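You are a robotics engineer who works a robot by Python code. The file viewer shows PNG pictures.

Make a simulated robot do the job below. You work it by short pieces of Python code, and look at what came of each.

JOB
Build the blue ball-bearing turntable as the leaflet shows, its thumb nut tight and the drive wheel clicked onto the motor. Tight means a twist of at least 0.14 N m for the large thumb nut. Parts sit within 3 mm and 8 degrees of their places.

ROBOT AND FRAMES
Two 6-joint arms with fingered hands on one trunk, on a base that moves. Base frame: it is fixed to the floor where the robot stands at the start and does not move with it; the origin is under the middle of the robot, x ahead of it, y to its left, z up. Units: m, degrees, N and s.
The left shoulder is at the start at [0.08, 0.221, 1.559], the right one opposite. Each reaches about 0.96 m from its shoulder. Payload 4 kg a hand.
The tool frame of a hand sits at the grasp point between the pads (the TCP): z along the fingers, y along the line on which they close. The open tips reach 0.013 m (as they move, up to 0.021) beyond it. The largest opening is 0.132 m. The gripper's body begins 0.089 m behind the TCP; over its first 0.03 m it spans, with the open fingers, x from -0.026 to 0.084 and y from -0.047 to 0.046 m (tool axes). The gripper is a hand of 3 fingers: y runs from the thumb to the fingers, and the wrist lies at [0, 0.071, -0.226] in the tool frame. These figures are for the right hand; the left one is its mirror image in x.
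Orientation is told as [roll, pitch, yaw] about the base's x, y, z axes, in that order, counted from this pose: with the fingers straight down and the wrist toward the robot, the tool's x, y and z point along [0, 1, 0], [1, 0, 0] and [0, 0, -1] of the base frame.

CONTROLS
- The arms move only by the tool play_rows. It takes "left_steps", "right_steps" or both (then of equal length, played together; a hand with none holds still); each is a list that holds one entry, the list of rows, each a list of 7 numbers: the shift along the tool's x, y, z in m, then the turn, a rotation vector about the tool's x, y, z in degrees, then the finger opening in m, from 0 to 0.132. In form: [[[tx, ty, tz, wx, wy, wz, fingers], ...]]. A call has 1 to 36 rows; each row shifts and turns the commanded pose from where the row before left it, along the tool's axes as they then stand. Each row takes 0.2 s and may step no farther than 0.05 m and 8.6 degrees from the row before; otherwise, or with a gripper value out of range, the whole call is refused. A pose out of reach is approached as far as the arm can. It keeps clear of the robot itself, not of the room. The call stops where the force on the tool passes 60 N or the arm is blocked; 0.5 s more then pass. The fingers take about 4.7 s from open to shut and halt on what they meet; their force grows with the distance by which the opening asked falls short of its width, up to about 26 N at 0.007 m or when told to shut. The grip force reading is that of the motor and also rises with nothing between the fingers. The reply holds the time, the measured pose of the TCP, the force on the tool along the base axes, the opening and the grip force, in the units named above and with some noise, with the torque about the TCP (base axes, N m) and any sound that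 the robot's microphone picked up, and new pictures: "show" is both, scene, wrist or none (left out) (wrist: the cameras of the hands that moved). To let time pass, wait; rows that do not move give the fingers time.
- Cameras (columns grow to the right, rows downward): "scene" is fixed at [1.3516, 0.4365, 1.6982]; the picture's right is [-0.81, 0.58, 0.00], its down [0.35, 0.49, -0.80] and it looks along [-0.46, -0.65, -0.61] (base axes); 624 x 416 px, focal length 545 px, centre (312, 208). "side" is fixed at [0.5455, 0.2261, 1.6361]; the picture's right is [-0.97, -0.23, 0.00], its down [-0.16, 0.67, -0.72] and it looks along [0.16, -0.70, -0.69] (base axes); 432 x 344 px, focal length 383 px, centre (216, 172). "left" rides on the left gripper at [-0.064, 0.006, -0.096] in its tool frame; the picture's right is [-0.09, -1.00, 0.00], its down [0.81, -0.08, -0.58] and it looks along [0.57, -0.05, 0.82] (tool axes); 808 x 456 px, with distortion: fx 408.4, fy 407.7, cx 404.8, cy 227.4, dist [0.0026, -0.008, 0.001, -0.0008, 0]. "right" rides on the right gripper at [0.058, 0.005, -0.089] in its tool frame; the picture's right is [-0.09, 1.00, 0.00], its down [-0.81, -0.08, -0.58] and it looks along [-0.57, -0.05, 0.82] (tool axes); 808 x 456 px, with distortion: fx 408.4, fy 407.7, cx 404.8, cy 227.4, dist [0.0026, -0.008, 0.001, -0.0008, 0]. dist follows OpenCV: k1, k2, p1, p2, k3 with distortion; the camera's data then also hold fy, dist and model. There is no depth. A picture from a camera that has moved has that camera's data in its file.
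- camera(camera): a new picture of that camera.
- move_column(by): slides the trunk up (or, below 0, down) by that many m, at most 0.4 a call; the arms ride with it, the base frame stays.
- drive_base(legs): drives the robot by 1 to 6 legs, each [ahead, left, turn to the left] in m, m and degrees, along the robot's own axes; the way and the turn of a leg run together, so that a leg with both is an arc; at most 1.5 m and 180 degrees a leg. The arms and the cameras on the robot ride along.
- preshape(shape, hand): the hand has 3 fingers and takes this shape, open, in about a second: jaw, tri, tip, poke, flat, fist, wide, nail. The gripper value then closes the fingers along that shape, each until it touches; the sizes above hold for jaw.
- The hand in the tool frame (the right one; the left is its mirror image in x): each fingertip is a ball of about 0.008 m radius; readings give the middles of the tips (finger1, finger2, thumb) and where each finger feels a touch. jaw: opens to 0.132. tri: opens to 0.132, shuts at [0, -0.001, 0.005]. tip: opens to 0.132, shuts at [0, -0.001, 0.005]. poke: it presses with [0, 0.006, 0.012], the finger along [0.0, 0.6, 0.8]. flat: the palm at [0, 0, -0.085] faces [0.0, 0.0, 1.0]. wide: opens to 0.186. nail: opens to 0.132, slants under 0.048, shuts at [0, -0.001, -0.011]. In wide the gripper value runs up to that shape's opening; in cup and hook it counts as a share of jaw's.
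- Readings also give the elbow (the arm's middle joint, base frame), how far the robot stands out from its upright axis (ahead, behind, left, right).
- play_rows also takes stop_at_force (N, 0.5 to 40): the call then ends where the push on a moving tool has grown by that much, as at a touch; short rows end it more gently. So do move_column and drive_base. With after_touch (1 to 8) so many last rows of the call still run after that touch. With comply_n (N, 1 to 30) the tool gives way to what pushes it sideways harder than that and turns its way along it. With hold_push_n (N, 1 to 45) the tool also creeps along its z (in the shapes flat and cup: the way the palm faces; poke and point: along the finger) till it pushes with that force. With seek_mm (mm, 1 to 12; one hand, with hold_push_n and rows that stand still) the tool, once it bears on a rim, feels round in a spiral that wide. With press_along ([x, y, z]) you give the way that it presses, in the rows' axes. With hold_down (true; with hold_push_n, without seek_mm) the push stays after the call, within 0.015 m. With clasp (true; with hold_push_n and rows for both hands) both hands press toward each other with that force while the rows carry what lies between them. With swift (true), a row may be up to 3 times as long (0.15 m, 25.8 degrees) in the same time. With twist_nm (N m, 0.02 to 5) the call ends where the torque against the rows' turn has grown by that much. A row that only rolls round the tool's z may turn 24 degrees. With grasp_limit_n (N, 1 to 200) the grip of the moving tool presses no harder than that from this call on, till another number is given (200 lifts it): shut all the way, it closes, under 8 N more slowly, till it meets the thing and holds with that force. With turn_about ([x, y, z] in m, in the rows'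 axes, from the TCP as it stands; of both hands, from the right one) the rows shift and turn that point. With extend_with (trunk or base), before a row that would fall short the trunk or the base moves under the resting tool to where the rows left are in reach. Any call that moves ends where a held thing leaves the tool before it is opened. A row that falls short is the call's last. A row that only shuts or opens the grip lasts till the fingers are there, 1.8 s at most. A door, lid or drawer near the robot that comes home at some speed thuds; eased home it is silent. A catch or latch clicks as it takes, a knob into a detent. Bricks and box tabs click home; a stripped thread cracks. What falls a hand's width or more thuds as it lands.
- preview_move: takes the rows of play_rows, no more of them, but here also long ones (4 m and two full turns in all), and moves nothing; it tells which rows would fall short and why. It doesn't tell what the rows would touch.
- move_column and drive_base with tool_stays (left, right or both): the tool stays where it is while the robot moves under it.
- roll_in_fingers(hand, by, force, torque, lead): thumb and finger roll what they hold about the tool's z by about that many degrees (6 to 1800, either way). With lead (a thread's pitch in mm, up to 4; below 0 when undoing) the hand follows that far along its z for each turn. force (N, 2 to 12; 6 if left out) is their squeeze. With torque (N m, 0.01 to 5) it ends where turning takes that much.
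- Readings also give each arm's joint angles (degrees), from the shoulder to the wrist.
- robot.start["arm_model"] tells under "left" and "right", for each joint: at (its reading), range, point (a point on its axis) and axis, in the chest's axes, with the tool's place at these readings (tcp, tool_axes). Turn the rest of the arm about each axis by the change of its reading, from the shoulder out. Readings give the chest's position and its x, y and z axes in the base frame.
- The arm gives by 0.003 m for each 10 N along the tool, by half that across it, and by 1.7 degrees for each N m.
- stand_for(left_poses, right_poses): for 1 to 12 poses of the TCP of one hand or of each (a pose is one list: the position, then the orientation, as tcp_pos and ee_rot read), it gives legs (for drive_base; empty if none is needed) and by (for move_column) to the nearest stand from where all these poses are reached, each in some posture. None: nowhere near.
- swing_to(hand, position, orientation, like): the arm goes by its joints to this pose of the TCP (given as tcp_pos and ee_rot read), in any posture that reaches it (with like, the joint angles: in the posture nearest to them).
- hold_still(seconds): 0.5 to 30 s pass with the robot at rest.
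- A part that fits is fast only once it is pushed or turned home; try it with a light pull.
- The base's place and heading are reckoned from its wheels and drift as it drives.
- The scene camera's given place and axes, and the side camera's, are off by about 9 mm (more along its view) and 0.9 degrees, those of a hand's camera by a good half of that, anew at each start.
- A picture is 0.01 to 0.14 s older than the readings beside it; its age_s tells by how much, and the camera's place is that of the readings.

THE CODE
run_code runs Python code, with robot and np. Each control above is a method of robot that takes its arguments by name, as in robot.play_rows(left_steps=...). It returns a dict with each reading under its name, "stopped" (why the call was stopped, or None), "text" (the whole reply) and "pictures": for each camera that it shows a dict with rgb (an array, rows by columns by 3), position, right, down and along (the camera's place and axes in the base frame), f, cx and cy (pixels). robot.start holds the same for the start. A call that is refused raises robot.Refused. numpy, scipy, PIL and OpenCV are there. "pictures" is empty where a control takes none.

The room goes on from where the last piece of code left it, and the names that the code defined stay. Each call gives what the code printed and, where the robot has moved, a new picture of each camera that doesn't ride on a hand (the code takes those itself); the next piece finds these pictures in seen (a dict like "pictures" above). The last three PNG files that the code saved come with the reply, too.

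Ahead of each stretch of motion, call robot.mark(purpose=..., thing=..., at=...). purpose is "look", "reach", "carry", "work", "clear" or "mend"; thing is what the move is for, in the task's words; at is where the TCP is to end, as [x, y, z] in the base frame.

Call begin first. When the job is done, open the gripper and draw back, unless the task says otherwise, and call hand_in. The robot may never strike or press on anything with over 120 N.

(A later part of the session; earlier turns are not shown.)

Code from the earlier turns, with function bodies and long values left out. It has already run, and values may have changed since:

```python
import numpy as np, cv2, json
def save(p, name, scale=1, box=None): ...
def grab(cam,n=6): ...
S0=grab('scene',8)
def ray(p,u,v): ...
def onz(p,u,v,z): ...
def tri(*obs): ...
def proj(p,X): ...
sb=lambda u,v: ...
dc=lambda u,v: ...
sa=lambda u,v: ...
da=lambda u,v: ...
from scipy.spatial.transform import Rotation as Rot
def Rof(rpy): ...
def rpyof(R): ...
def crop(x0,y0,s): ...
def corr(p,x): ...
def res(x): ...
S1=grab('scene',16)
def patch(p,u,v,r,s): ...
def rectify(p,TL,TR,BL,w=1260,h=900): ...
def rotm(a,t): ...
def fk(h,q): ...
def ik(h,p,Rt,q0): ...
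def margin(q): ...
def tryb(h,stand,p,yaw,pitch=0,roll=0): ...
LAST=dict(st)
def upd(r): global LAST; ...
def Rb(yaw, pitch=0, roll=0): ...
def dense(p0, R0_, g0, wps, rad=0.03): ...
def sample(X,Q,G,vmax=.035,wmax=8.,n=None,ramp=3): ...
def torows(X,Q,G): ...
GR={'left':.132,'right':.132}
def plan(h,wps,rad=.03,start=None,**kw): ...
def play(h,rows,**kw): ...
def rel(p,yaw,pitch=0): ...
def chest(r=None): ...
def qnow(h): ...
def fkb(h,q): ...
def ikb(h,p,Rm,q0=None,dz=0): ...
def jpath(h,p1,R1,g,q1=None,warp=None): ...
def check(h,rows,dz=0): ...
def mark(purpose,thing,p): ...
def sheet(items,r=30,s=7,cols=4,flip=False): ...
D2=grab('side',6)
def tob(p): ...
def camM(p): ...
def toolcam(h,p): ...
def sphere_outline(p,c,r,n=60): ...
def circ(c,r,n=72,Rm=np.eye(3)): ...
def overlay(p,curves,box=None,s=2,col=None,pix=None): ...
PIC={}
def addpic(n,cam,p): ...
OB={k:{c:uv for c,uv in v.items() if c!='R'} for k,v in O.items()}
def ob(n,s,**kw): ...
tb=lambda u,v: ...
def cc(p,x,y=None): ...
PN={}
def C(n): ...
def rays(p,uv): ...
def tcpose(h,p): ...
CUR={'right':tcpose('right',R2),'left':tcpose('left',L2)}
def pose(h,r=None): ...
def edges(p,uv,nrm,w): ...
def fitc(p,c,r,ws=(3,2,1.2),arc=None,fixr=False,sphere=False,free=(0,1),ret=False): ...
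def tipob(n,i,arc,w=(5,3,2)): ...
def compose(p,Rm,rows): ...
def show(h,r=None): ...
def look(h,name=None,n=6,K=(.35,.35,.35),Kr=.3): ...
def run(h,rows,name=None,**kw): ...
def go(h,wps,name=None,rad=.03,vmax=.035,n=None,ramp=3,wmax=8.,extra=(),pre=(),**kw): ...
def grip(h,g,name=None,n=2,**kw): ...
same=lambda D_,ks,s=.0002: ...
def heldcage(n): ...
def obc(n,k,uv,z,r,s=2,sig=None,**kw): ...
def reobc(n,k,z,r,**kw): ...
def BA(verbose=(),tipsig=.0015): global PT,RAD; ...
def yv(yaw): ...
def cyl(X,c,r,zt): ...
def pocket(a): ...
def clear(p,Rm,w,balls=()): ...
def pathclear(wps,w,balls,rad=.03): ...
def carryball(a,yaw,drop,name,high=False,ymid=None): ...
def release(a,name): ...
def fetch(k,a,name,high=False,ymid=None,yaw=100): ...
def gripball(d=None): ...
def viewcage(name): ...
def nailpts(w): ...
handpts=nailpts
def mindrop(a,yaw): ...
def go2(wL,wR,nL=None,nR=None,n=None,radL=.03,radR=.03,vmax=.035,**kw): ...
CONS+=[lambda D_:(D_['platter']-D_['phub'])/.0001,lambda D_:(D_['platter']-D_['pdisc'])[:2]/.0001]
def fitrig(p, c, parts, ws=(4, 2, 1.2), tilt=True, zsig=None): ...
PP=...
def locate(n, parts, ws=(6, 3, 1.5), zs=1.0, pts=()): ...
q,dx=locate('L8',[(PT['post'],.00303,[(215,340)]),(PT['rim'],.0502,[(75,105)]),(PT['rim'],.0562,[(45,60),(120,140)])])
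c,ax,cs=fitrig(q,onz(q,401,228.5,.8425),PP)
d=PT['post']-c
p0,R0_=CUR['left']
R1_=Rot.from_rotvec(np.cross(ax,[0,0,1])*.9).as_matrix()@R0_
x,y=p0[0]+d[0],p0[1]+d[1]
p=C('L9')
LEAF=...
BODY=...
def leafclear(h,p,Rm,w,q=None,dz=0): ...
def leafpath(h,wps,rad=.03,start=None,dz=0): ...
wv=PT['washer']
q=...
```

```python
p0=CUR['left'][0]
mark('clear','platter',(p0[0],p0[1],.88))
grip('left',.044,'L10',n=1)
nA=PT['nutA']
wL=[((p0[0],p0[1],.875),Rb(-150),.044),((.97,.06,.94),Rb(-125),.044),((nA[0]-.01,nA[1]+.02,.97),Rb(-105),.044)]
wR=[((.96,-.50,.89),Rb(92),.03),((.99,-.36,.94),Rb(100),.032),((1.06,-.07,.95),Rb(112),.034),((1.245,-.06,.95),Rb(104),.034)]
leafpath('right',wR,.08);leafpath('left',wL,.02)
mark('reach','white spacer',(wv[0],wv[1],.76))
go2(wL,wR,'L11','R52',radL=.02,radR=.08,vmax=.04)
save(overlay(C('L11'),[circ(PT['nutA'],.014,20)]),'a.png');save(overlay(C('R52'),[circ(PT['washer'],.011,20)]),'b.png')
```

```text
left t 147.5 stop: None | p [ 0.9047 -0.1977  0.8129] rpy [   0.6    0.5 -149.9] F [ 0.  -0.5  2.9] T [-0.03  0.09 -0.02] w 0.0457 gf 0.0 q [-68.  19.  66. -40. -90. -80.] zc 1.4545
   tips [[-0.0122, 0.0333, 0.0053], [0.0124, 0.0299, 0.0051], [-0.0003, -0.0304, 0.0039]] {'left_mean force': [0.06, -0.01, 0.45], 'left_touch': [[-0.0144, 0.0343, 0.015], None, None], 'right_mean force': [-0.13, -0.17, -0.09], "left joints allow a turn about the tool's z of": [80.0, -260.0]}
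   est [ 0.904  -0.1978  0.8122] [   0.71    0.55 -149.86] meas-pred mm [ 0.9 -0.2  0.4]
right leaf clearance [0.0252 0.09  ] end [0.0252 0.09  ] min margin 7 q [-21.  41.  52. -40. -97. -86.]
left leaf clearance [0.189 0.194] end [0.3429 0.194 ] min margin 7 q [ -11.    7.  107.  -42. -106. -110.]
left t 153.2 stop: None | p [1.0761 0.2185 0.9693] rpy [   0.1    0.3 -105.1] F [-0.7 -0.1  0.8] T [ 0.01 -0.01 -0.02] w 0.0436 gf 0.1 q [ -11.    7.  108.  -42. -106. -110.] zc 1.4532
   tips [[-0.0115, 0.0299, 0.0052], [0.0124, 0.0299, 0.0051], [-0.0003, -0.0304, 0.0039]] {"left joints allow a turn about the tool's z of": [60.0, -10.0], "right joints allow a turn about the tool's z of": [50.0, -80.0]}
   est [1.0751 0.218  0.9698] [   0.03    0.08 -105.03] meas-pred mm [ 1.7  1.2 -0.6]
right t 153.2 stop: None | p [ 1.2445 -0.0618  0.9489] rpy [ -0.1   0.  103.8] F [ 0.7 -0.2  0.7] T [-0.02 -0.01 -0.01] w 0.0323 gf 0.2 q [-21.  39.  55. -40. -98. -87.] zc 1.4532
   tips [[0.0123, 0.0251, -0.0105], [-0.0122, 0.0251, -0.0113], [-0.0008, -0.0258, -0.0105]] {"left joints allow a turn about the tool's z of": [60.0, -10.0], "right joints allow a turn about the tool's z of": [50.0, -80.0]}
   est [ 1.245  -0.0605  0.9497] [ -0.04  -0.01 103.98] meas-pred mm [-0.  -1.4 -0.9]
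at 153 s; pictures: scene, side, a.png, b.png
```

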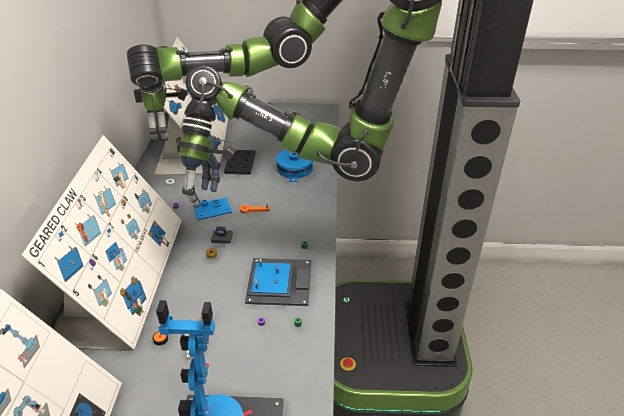

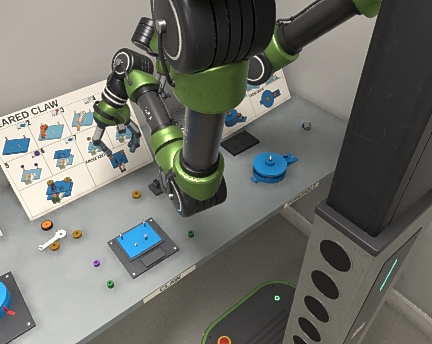

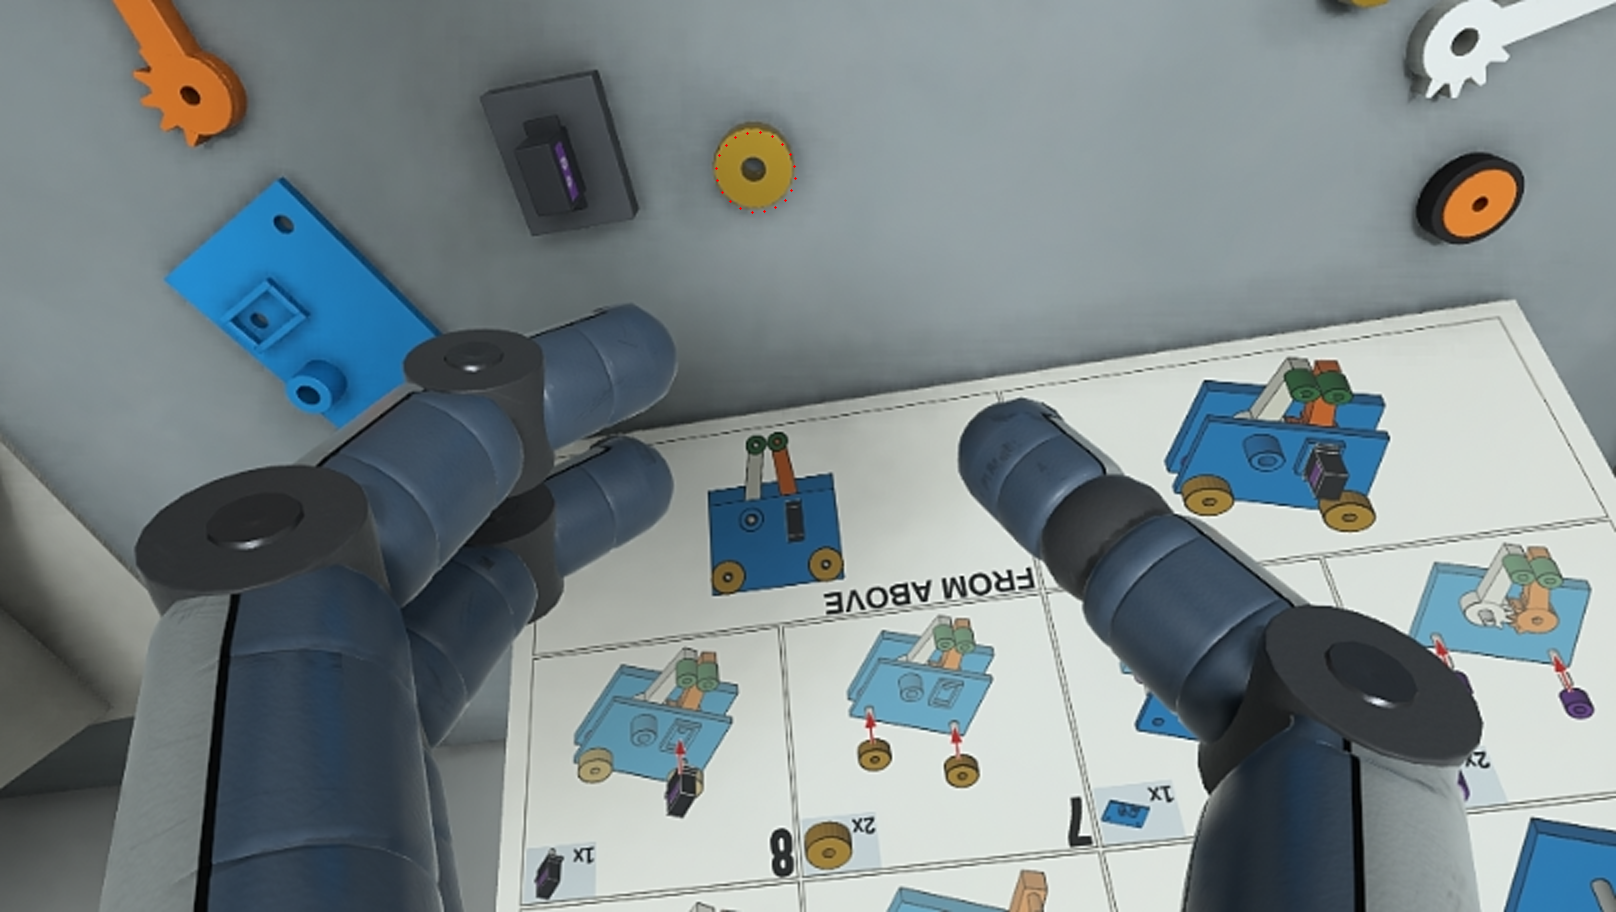

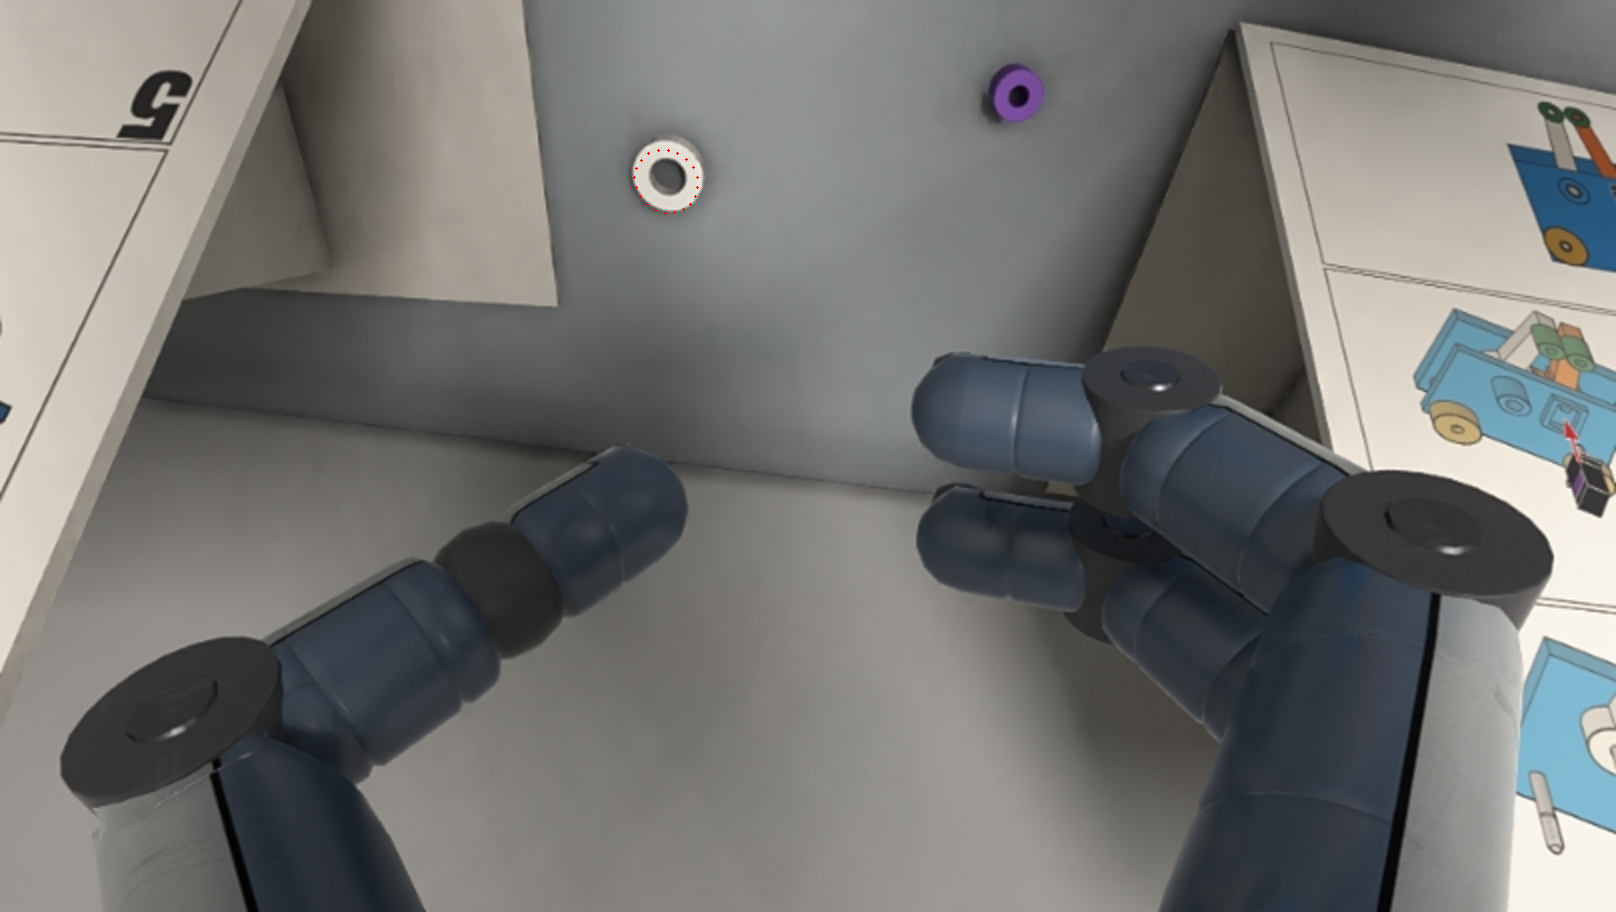

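```python
cl=np.min([leafclear('right',CUR['right'][0]+[0,0,d],CUR['right'][1],.034,qnow('right'),d) for d in np.linspace(0,-.14,15)],0);print(cl);assert cl.min()>.015
def column(by,nL=None,nR=None):
    z0=LAST['chest position'][2];r=upd(robot.move_column(by=by));dz=r['chest position'][2]-z0
    for h,n in(('left',nL),('right',nR)):
        CUR[h]=(CUR[h][0]+[0,0,dz],CUR[h][1]);show(h);look(h,n,K=(.5,.5,.6))
column(-.14,'L12','R53')
save(overlay(C('L12'),[circ(PT['nutA'],.014,20)]),'a.png');save(overlay(C('R53'),[circ(PT['washer'],.011,20)]),'b.png')
```

```text
[0.024  0.0505]
left t 155.6 stop: None | p [1.0762 0.2176 0.8301] rpy [   0.1    0.3 -105.1] F [ 0.  -0.2  0.5] T [ 0.    0.04 -0.01] w 0.0436 gf 0.1 q [ -11.    7.  108.  -42. -106. -110.] zc 1.3133
   tips [[-0.0115, 0.0299, 0.0052], [0.0124, 0.0299, 0.0051], [-0.0003, -0.0304, 0.0039]] {}
   est [1.0755 0.2179 0.8297] [   0.06    0.14 -105.04] meas-pred mm [ 0.8 -0.1 -0.3]
right t 155.6 stop: None | p [ 1.245  -0.0624  0.8104] rpy [ -0.2   0.1 104. ] F [-0.3 -0.3 -0.2] T [0.02 0.   0.  ] w 0.0323 gf 0.1 q [-21.  39.  55. -40. -98. -87.] zc 1.3133
   tips [[0.0123, 0.0251, -0.0105], [-0.0122, 0.0251, -0.0113], [-0.0008, -0.0258, -0.0105]] {}
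   est [ 1.2453 -0.0609  0.8095] [ -0.09   0.   103.98] meas-pred mm [ 0.5 -0.7 -0.5]
at 156 s; pictures: scene, side, a.png, b.png
```

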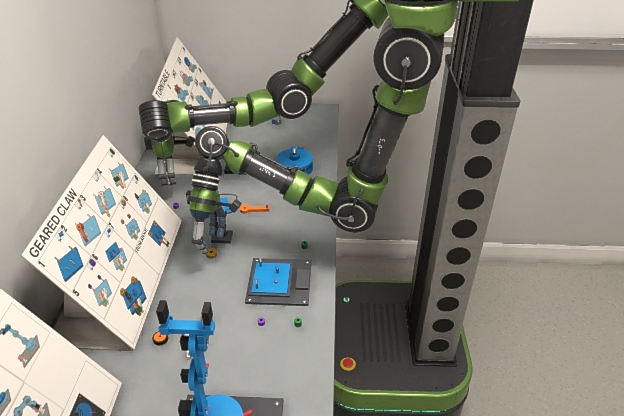

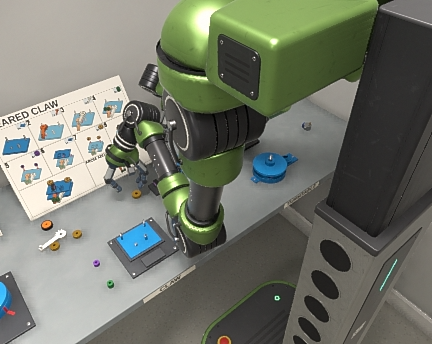

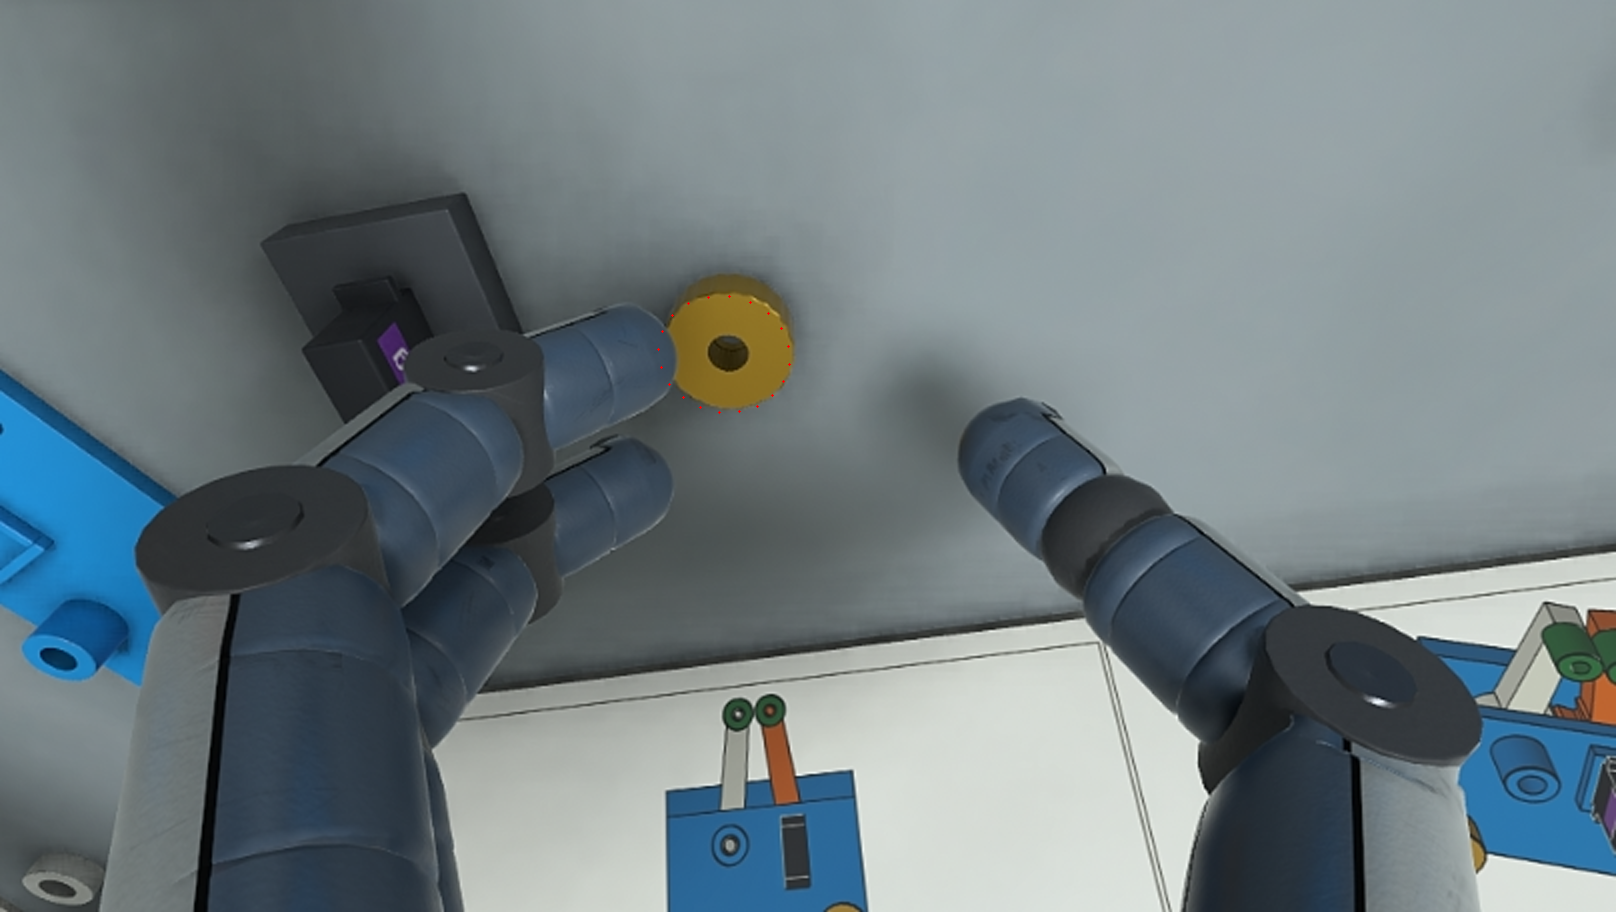

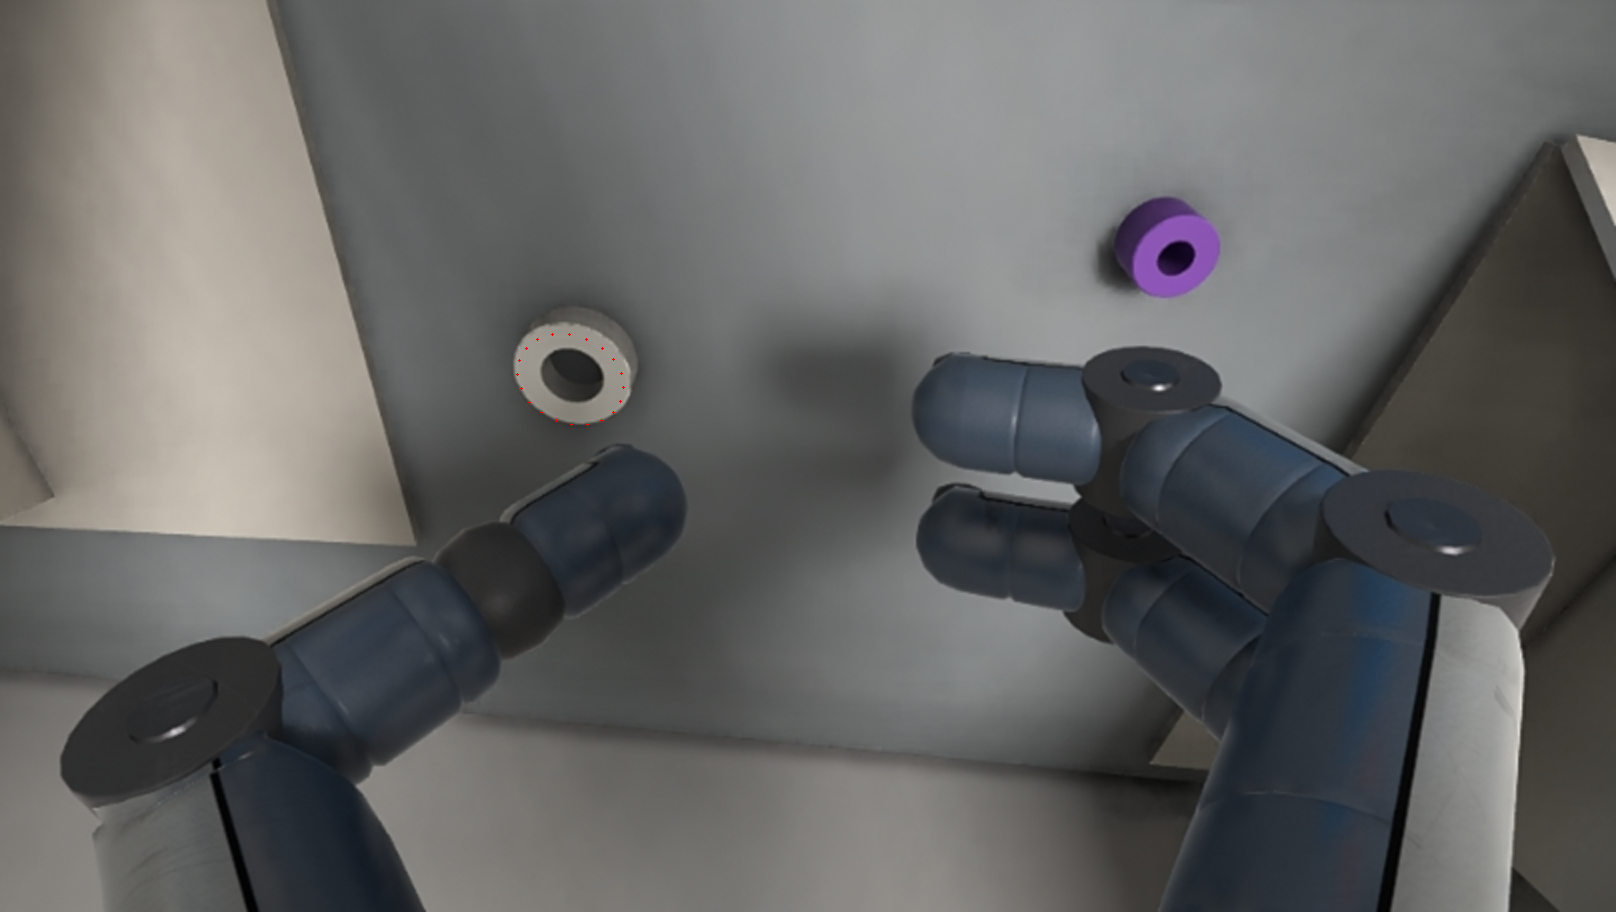

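```python
for n,uv in(('R52',(668,177)),('R53',(572,375))):
    obc(n,'washer',uv,.769,.0064,sig=.4);obc(n,'wout',uv,.769,.0122,arc=[(150,370)])
for n,uv in(('R1',(954,672)),('R2',(980,807))):obc(n,'wout',uv,.769,.0122,ws=(1.5,1),sig=.5);OB['washer'].pop(n)
ob('L12',2,washer=(57,886))
for n,uv in(('R52',(1018,96)),('R53',(1176,258))):obc(n,'purple2',uv,.7715,.0034,sig=.5)
for n,uv in(('L11',(754,169)),('L12',(728,354))):obc(n,'nutA',uv,.773,.0043,sig=.4);obc(n,'nout',uv,.773,.014,arc=[(200,380)])
obc('L11','wheel',(1480,205),.7715,.0126,sig=.4);ob('L11',2,clBL=(1515,301));ob('R52',2,clBR=(1241,24),sheet=(558,306));ob('R53',2,clBR=(1577,135),sheet=(415,545))
CONS+=[lambda D_:(D_['washer']-D_['wout'])/.0001,lambda D_:(D_['nutA']-D_['nout'])/.0002]
BA(('washer','wout','nutA','nout','wheel','post','sheet','clBR','seat'))
print((PN['R53']*1000).round(1))
p=C('R53');save(overlay(p,[circ(PT['washer'],RAD['washer'],30),circ(PT['wout'],RAD['wout'],40),circ([*PT['wout'][:2],.7607],RAD['wout'],40)],(245,140,330,220),10),'a.png')
```

```text
R52 washer [ 1.2617 -0.1069  0.769 ] 6.31 0.03 90
R52 wout [ 1.2615 -0.1068  0.769 ] 11.95 0.02 56
R53 washer [ 1.2614 -0.1065  0.769 ] 6.31 0.01 90
R53 wout [ 1.2612 -0.1064  0.769 ] 11.82 0.15 57
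R1 wout [ 1.2613 -0.1084  0.769 ] 11.94 0.02 90
R2 wout [ 1.2606 -0.1085  0.769 ] 12.1 0.11 90
R52 purple2 [1.2182 0.005  0.7715] 3.27 0.03 90
R53 purple2 [1.2184 0.0045 0.7715] 3.33 0.03 90
L11 nutA [1.083 0.197 0.773] 4.3 0.05 90
L11 nout [1.0833 0.1971 0.773 ] 13.58 0.03 45
L12 nutA [1.0838 0.1986 0.773 ] 4.32 0.04 90
L12 nout [1.0835 0.1987 0.773 ] 13.99 0.08 44
L11 wheel [1.1423 0.4575 0.7715] 12.42 0.03 90
L1 outliers [('stud', array([-2. ,  0.6]))]
right [  2.1  -2.7 -22.7   0.7  -4.3   3.7] sd [0.4 0.5 1.  1.9 1.7 1.5]
left [-0.3 -2.6 -5.7  7.7  0.5 10.4] sd [0.5 0.6 1.1 2.5 2.1 1.8]
cost 78.0 last pose corr R53 [ 0.6 -0.4  0.1 -0.1 -0.1  0. ]
nutA [1.085  0.1976 0.7724] [0.8 0.6 1.3] 4.34
wheel [1.1452 0.4596 0.7707] [1.  0.7 1.2] 12.61
washer [ 1.2637 -0.1075  0.7666] [0.8 0.6 1.2] 6.4
post [ 0.9026 -0.1988  0.8325] [0.5 0.4 1. ] 3.02
seat [ 0.902  -0.2783  0.7743] [0.6 0.5 1.1] 14.63
clBR [1.1891 0.071  0.7628] [0.8 0.9 1.3] 0
wout [ 1.2636 -0.1075  0.7666] [0.8 0.6 1.2] 12.02
nout [1.085  0.1976 0.7723] [0.8 0.6 1.3] 13.97
sheet [ 1.3202 -0.1478  0.763 ] [1.8 1.1 2.3] 0
[ 0.6 -0.4  0.1 -0.1 -0.1  0. ]
at 156 s; pictures: a.png
```

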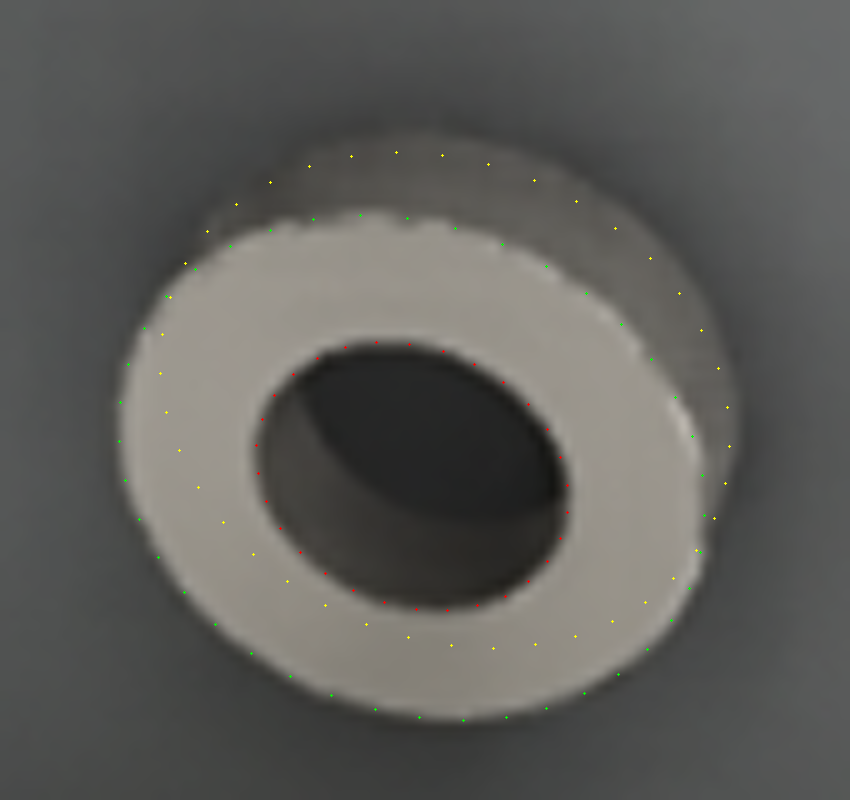

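```python
g=PT['washer']-PN['R53'][:3]-.0015*yv(102)
wps=[((g[0],g[1],.777),Rb(102),.034),((g[0],g[1],.768),None,.034)]
leafpath('right',wps,.006)
mark('reach','white spacer',(g[0],g[1],.758))
go('right',wps,'R54',rad=.006,vmax=.016)
p=C('R54');WP=[(0,.0064,None),(0,.012,[(180,360)])]
c,ax,cs=fitrig(p,PT['washer'],WP,ws=(6,3,1.2),tilt=False,zsig=.5);print(CUR['right'][1].T@(c-CUR['right'][0]))
save(overlay(p,cs,(300,150,520,330),4),'a.png')
```

```text
right leaf clearance [0.0128 0.0503] end [0.0154 0.0577] min margin 18 q [-16.  43.  42. -40. -88. -83.]
right t 157.6 stop: None | p [ 1.2633 -0.1092  0.7664] rpy [  0.2   0.  102.2] F [-0.2 -0.3 -0.7] T [ 0.04 -0.    0.  ] w 0.0323 gf 0.1 q [-16.  42.  44. -40. -90. -84.] zc 1.3132
   tips [[0.0123, 0.0251, -0.0105], [-0.0122, 0.0251, -0.0113], [-0.0008, -0.0258, -0.0105]] {"right joints allow a turn about the tool's z of": [20.0, -80.0]}
   est [ 1.2634 -0.1086  0.7676] [  0.06   0.   102.07] meas-pred mm [ 0.1 -0.1 -1.1]
rig [ 1.2641 -0.1067  0.767 ] axis tilt deg [-0. -0.] res 0.18
[-0.0011  0.0017  0.0006]
at 158 s; pictures: scene, side, a.png
```

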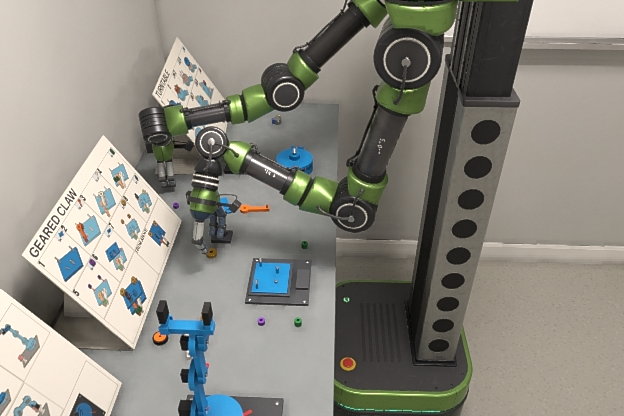

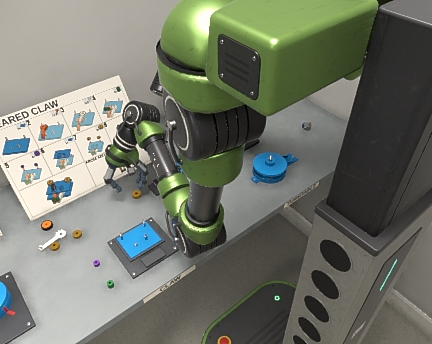

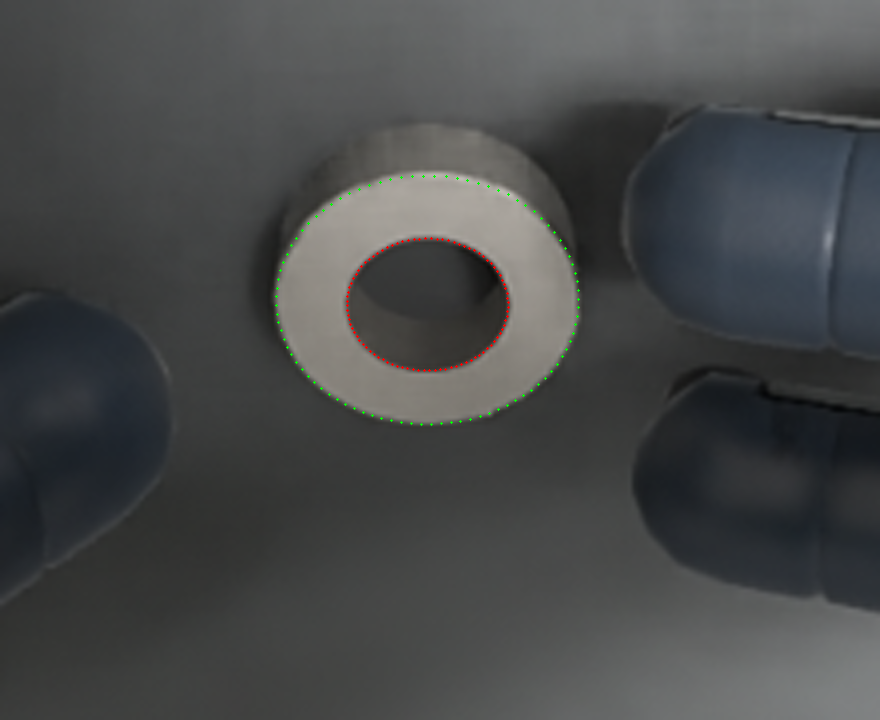

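```python
p0=CUR['right'][0]+CUR['right'][1]@[-.0009,0,0]
go('right',[((p0[0],p0[1],.754),Rb(102),.034)],vmax=.003,ramp=2,stop_at_force=2.5)
run('right',[[0,0,0,0,0,0,.034]]*2+[[0,0,0,0,0,0,0]]*2,'R55',grasp_limit_n=5,hold_push_n=3)
mark('carry','white spacer',(*PT['post'][:2],.81))
run('right',[[0,0,-.004,0,0,0,0],[0,.002,-.008,0,0,0,0],[0,.003,-.004,0,0,0,0]],'R56')
ims=[]
for n in('R55','R56'):
    p=C(n);t,Rm=PIC[n]['tcp'];c,ax,cs=fitrig(p,t+Rm@[0,.0015,-.009],[(0,.0064,None),(0,.012,[(230,310),(70,130)])],ws=(8,4,1.2));print(Rm.T@(c-t));ims.append(overlay(p,cs,(330,170,490,310),4))
save(np.hstack(ims),'a.png')
```

```text
right t 159.5 stop: stopped in row 7 (right hand): the force on the tool changed by as much as was asked; the commanded pose now lies on the row's line, as far along as the tool got | p [ 1.2641 -0.1089  0.7587] rpy [  0.2   0.  102.2] F [-0.1 -0.3  0.2] T [ 0.01 -0.02  0.  ] w 0.0341 gf 0.1 q [-16.  43.  41. -40. -88. -82.] zc 1.3132
   tips [[0.0123, 0.0251, -0.0105], [-0.0122, 0.0251, -0.0113], [0.0002, -0.0254, -0.012]] {"right joints allow a turn about the tool's z of": [20.0, -80.0]}
   est [ 1.2643 -0.1082  0.7588] [  0.05   0.01 102.08] meas-pred mm [-0.2  0.6  4.8]
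right t 161.4 stop: None | p [ 1.2649 -0.1097  0.7583] rpy [  0.1   0.  102.2] F [0.6 0.2 1.9] T [-0.03  0.   -0.01] w 0.0165 gf 4.9 q [-16.  43.  40. -40. -88. -82.] zc 1.3132
   tips [[0.0119, 0.0153, -0.011], [-0.0124, 0.0159, -0.0114], [-0.0005, -0.0184, -0.0116]] {'left_mean force': [-0.14, 0.17, -0.1], 'right_mean force': [-0.28, -0.54, 2.68], 'right_touch': [[0.0069, 0.0103, -0.0051], [-0.0072, 0.01, -0.005], [0.0012, -0.0118, -0.0081]], "right joints allow a turn about the tool's z of": [20.0, -80.0]}
   est [ 1.2647 -0.1086  0.7583] [  0.08   0.01 102.13] meas-pred mm [ 1.3 -1.1 -0.5]
right t 162.4 stop: None | p [ 1.2622 -0.1021  0.7735] rpy [  0.2   0.  102.2] F [ 0.4 -0.   0.3] T [0.   0.   0.05] w 0.0156 gf 4.9 q [-17.  42.  45. -40. -90. -84.] zc 1.3132
   tips [[0.0123, 0.0148, -0.0096], [-0.0125, 0.0161, -0.01], [-0.0002, -0.017, -0.0118]] {'right_touch': [[0.0067, 0.0103, -0.0052], [-0.0076, 0.0106, -0.0047], [0.0015, -0.0107, -0.009]], "right joints allow a turn about the tool's z of": [20.0, -80.0]}
   est [ 1.2634 -0.1031  0.7739] [  0.12   0.01 102.17] meas-pred mm [-0.9  1.7 -1.1]
rig [ 1.2638 -0.1085  0.7692] axis tilt deg [0.75 0.16] res 0.12
[ 0.0009  0.0003 -0.0109]
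rig [ 1.2623 -0.1027  0.7844] axis tilt deg [ 0.43 -0.18] res 0.1
[ 0.001   0.0006 -0.0105]
at 162 s; pictures: scene, side, a.png
```

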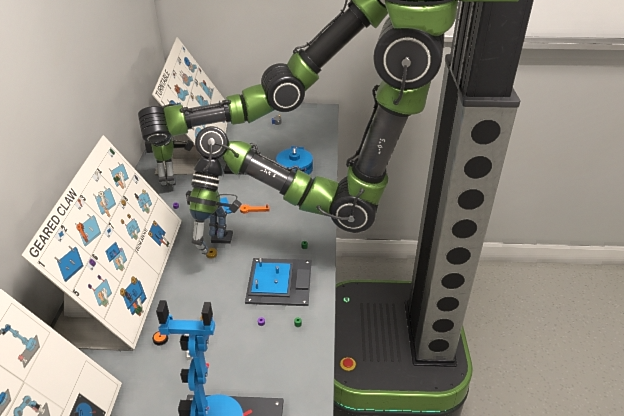

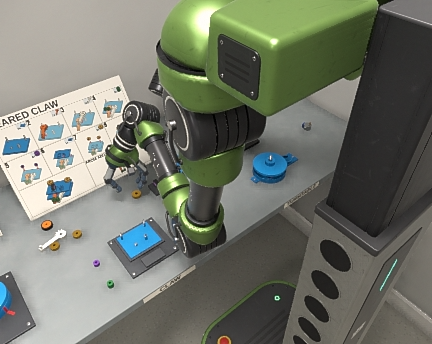

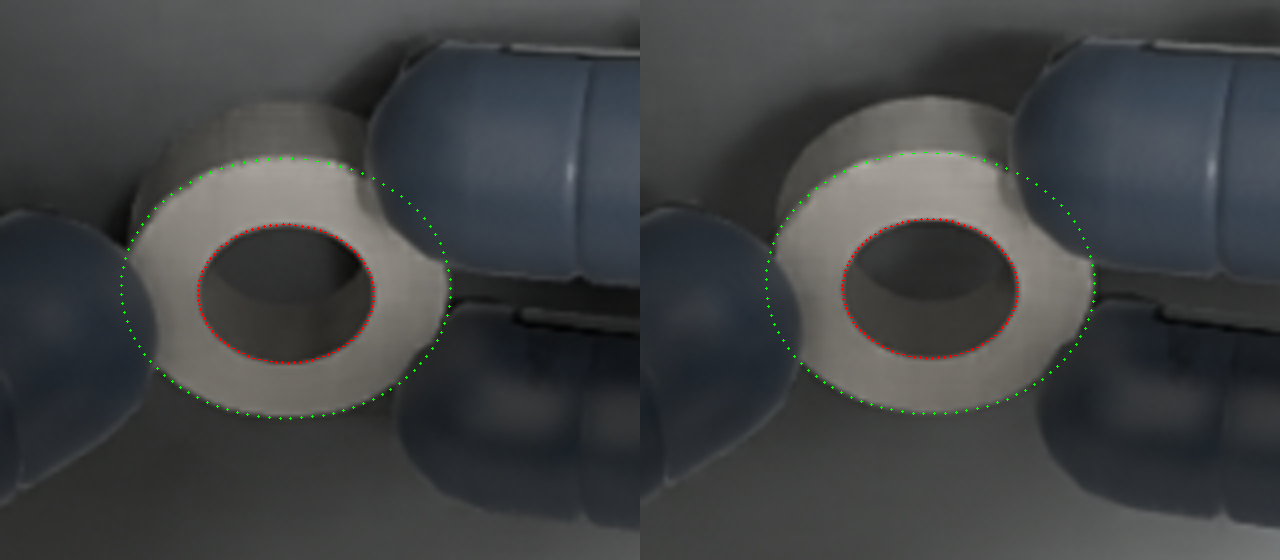

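```python
wps=[((1.25,-.072,.787),Rb(104),0),((1.12,-.075,.797),Rb(108),0)]
leafpath('right',wps,.02)
go('right',wps,rad=.02,vmax=.028)
cl=np.min([leafclear('right',CUR['right'][0]+[0,0,d],CUR['right'][1],.02,qnow('right'),d) for d in np.linspace(0,.12,15)],0);print(cl);assert cl.min()>.015 and LAST['stopped'] is None
column(.12)
g=PT['post']-.0006*yv(120)
go('right',[((g[0]+.01,g[1]+.005,.868),Rb(120),0),((g[0],g[1],.848),Rb(120),0)],'R57',rad=.02,vmax=.028,ramp=4)
save(overlay(C('R57'),[circ(PT['post'],.003,20),circ(PT['seat'],.01464,30),circ([*PT['post'][:2],.811],.0158,30),circ([*PT['post'][:2],.797],.055)]),'a.png')
```

```text
right leaf clearance [0.0174 0.047 ] end [0.0393 0.1281] min margin 9 q [ -24.   18.   88.  -42. -106.  -95.]
right t 164.6 stop: None | p [ 1.118  -0.0739  0.7971] rpy [ -0.3   0.3 107.5] F [-0.1 -0.6  0.2] T [ 0.01  0.03 -0.02] w 0.0156 gf 5.2 q [ -25.   17.   89.  -42. -107.  -94.] zc 1.3132
   tips [[0.0123, 0.0148, -0.0096], [-0.0125, 0.0161, -0.01], [-0.0002, -0.017, -0.0118]] {'right_touch': [[0.0069, 0.0099, -0.0051], [-0.0068, 0.0113, -0.0051], [0.0011, -0.0112, -0.0091]], "right joints allow a turn about the tool's z of": [10.0, -80.0]}
   est [ 1.1195 -0.0744  0.7968] [ -0.09   0.06 107.85] meas-pred mm [-1.5  1.7 -0.5]
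[0.0401 0.1278]
left t 166.6 stop: None | p [1.0752 0.2172 0.9484] rpy [   0.1    0.3 -105.1] F [0.6 0.2 0.4] T [ 0.03 -0.    0.  ] w 0.0436 gf 0.0 q [ -11.    7.  108.  -42. -106. -109.] zc 1.4336
   tips [[-0.0115, 0.0299, 0.0052], [0.0124, 0.0299, 0.0051], [-0.0003, -0.0304, 0.0039]] {'right_touch': [[0.0065, 0.0099, -0.0057], [-0.0072, 0.0105, -0.0048], [0.0004, -0.0115, -0.009]]}
   est [1.0756 0.218  0.949 ] [   0.06    0.19 -105.06] meas-pred mm [ 0.1  0.2 -1.9]
right t 166.6 stop: None | p [ 1.1166 -0.0752  0.9148] rpy [ -0.2   0.2 107.4] F [0.4 0.3 0.4] T [ 0.03 -0.03 -0.01] w 0.0156 gf 5.0 q [ -25.   17.   89.  -42. -107.  -94.] zc 1.4336
   tips [[0.0123, 0.0148, -0.0096], [-0.0125, 0.0161, -0.01], [-0.0002, -0.017, -0.0118]] {'right_touch': [[0.0065, 0.0099, -0.0057], [-0.0072, 0.0105, -0.0048], [0.0004, -0.0115, -0.009]]}
   est [ 1.1186 -0.0745  0.9148] [ -0.12   0.11 107.72] meas-pred mm [-1.8 -0.2 -2.5]
right t 170.3 stop: None | p [ 0.9024 -0.201   0.8495] rpy [ -0.1  -0.3 119.9] F [-0.2  0.9  0.3] T [-0.03  0.    0.  ] w 0.016 gf 5.0 q [ -19.  -24.  121.  -39.  -88. -102.] zc 1.4343
   tips [[0.0112, 0.0152, -0.0107], [-0.0121, 0.0154, -0.0116], [-0.0004, -0.0189, -0.0112]] {'right_touch': [[0.0071, 0.01, -0.0045], [-0.0074, 0.0093, -0.0046], [0.0011, -0.0115, -0.0097]], "right joints allow a turn about the tool's z of": [40.0, -60.0]}
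   est [ 0.9028 -0.1998  0.8485] [ -0.03  -0.09 119.97] meas-pred mm [-0.1 -1.3  1.4]
at 170 s; pictures: scene, side, a.png
```

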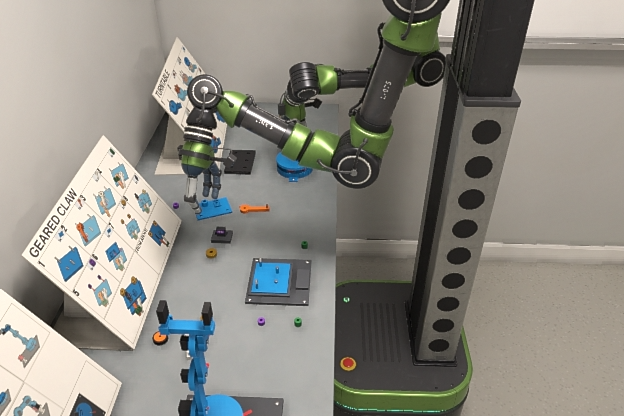

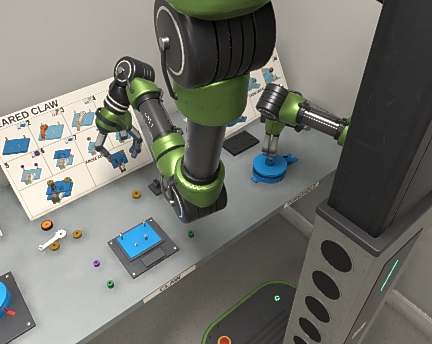

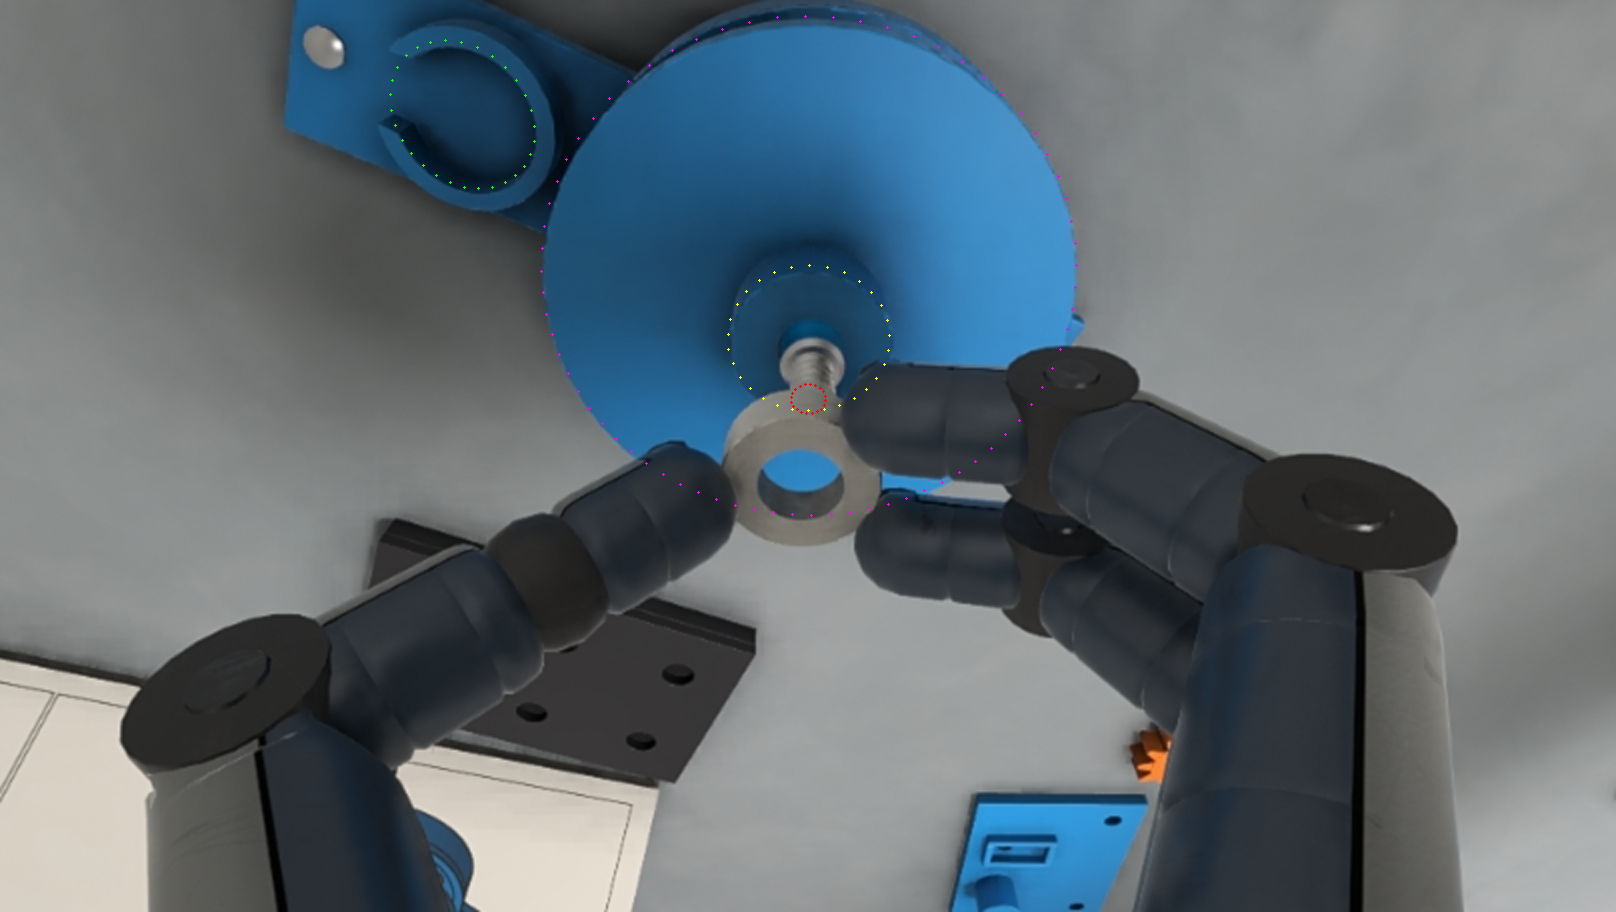

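```python
sh=fitc(C('R43'),[*PT['post'][:2],.819],.006,ws=(4,2,1),arc=[(0,180)],free=(2,));print(sh);SH=sh[0]
PD=np.array([*PT['post'][:2],.7975])
q,dx=locate('R57',[(SH,.00605,[(0,180)]),(PT['seat'],.01464,[(-170,110)]),(PD,.0549,[(150,215),(-15,30)])])
t,Rm=CUR['right'];t=t+dx
def heldc(q,t,Rm,zt,r,arc=None,y=.001):
    c,r_,e,m=fitc(q,t+Rm@[0,y,zt],r,ws=(6,3,1.2),arc=arc);print('held',c,round(r_*1000,2),e,'tool',Rm.T@(c-t));return c
c=heldc(q,t,Rm,-.0088,.0064);d=PT['post']-c;print('need',d);assert np.abs(d[:2]).max()<.004
CUR['right']=(t,Rm)
go('right',[((t[0]+d[0],t[1]+d[1],.838),Rb(120),0),((t[0]+d[0],t[1]+d[1],.824),None,0)],'R58',vmax=.005,ramp=2,rad=.003,stop_at_force=3)
q,dx=locate('R58',[(PT['post'],.00302,None),(PT['seat'],.01464,[(-170,110)]),(PD,.0549,[(150,215),(-15,30)])])
t,Rm=CUR['right'];t=t+dx;c=heldc(q,t,Rm,-.0088,.0064);d=PT['post']-c;print('need',d)
save(overlay(q,[circ(PT['post'],.003,20),circ(c,.0064,30)],(330,170,490,310),6),'a.png')
```

```text
(array([ 0.9026, -0.1988,  0.8191]), np.float64(0.006067910222388078), 0.11, 45)
camera shift mm [-0.69 -0.74 -0.33] [np.float64(0.45), np.float64(0.25), np.float64(0.27)]
held [ 0.9025 -0.2005  0.857 ] 6.51 0.09 tool [-0.0003 -0.0002 -0.0088]
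need [ 0.0001  0.0017 -0.0245]
right t 172.1 stop: None | p [ 0.9032 -0.1962  0.8241] rpy [ -0.1  -0.2 119.9] F [-0.1  0.1 -0.1] T [ 0.01 -0.    0.01] w 0.016 gf 4.9 q [-20. -24. 116. -39. -86. -98.] zc 1.4343
   tips [[0.0112, 0.0152, -0.0107], [-0.0121, 0.0154, -0.0116], [-0.0004, -0.0189, -0.0112]] {'right_touch': [[0.0071, 0.0106, -0.0049], [-0.0073, 0.0094, -0.0052], [0.0014, -0.0123, -0.0095]], "right joints allow a turn about the tool's z of": [40.0, -60.0]}
   est [ 0.9026 -0.1964  0.8241] [ -0.04  -0.08 119.98] meas-pred mm [1.  2.4 0.4]
camera shift mm [-0.16 -0.49 -0.16] [np.float64(0.55), np.float64(0.28), np.float64(0.3)]
held [ 0.9028 -0.1969  0.8328] 6.51 0.11 tool [-0.0003 -0.0002 -0.0088]
need [-0.0002 -0.0019 -0.0003]
at 172 s; pictures: scene, side, a.png
```

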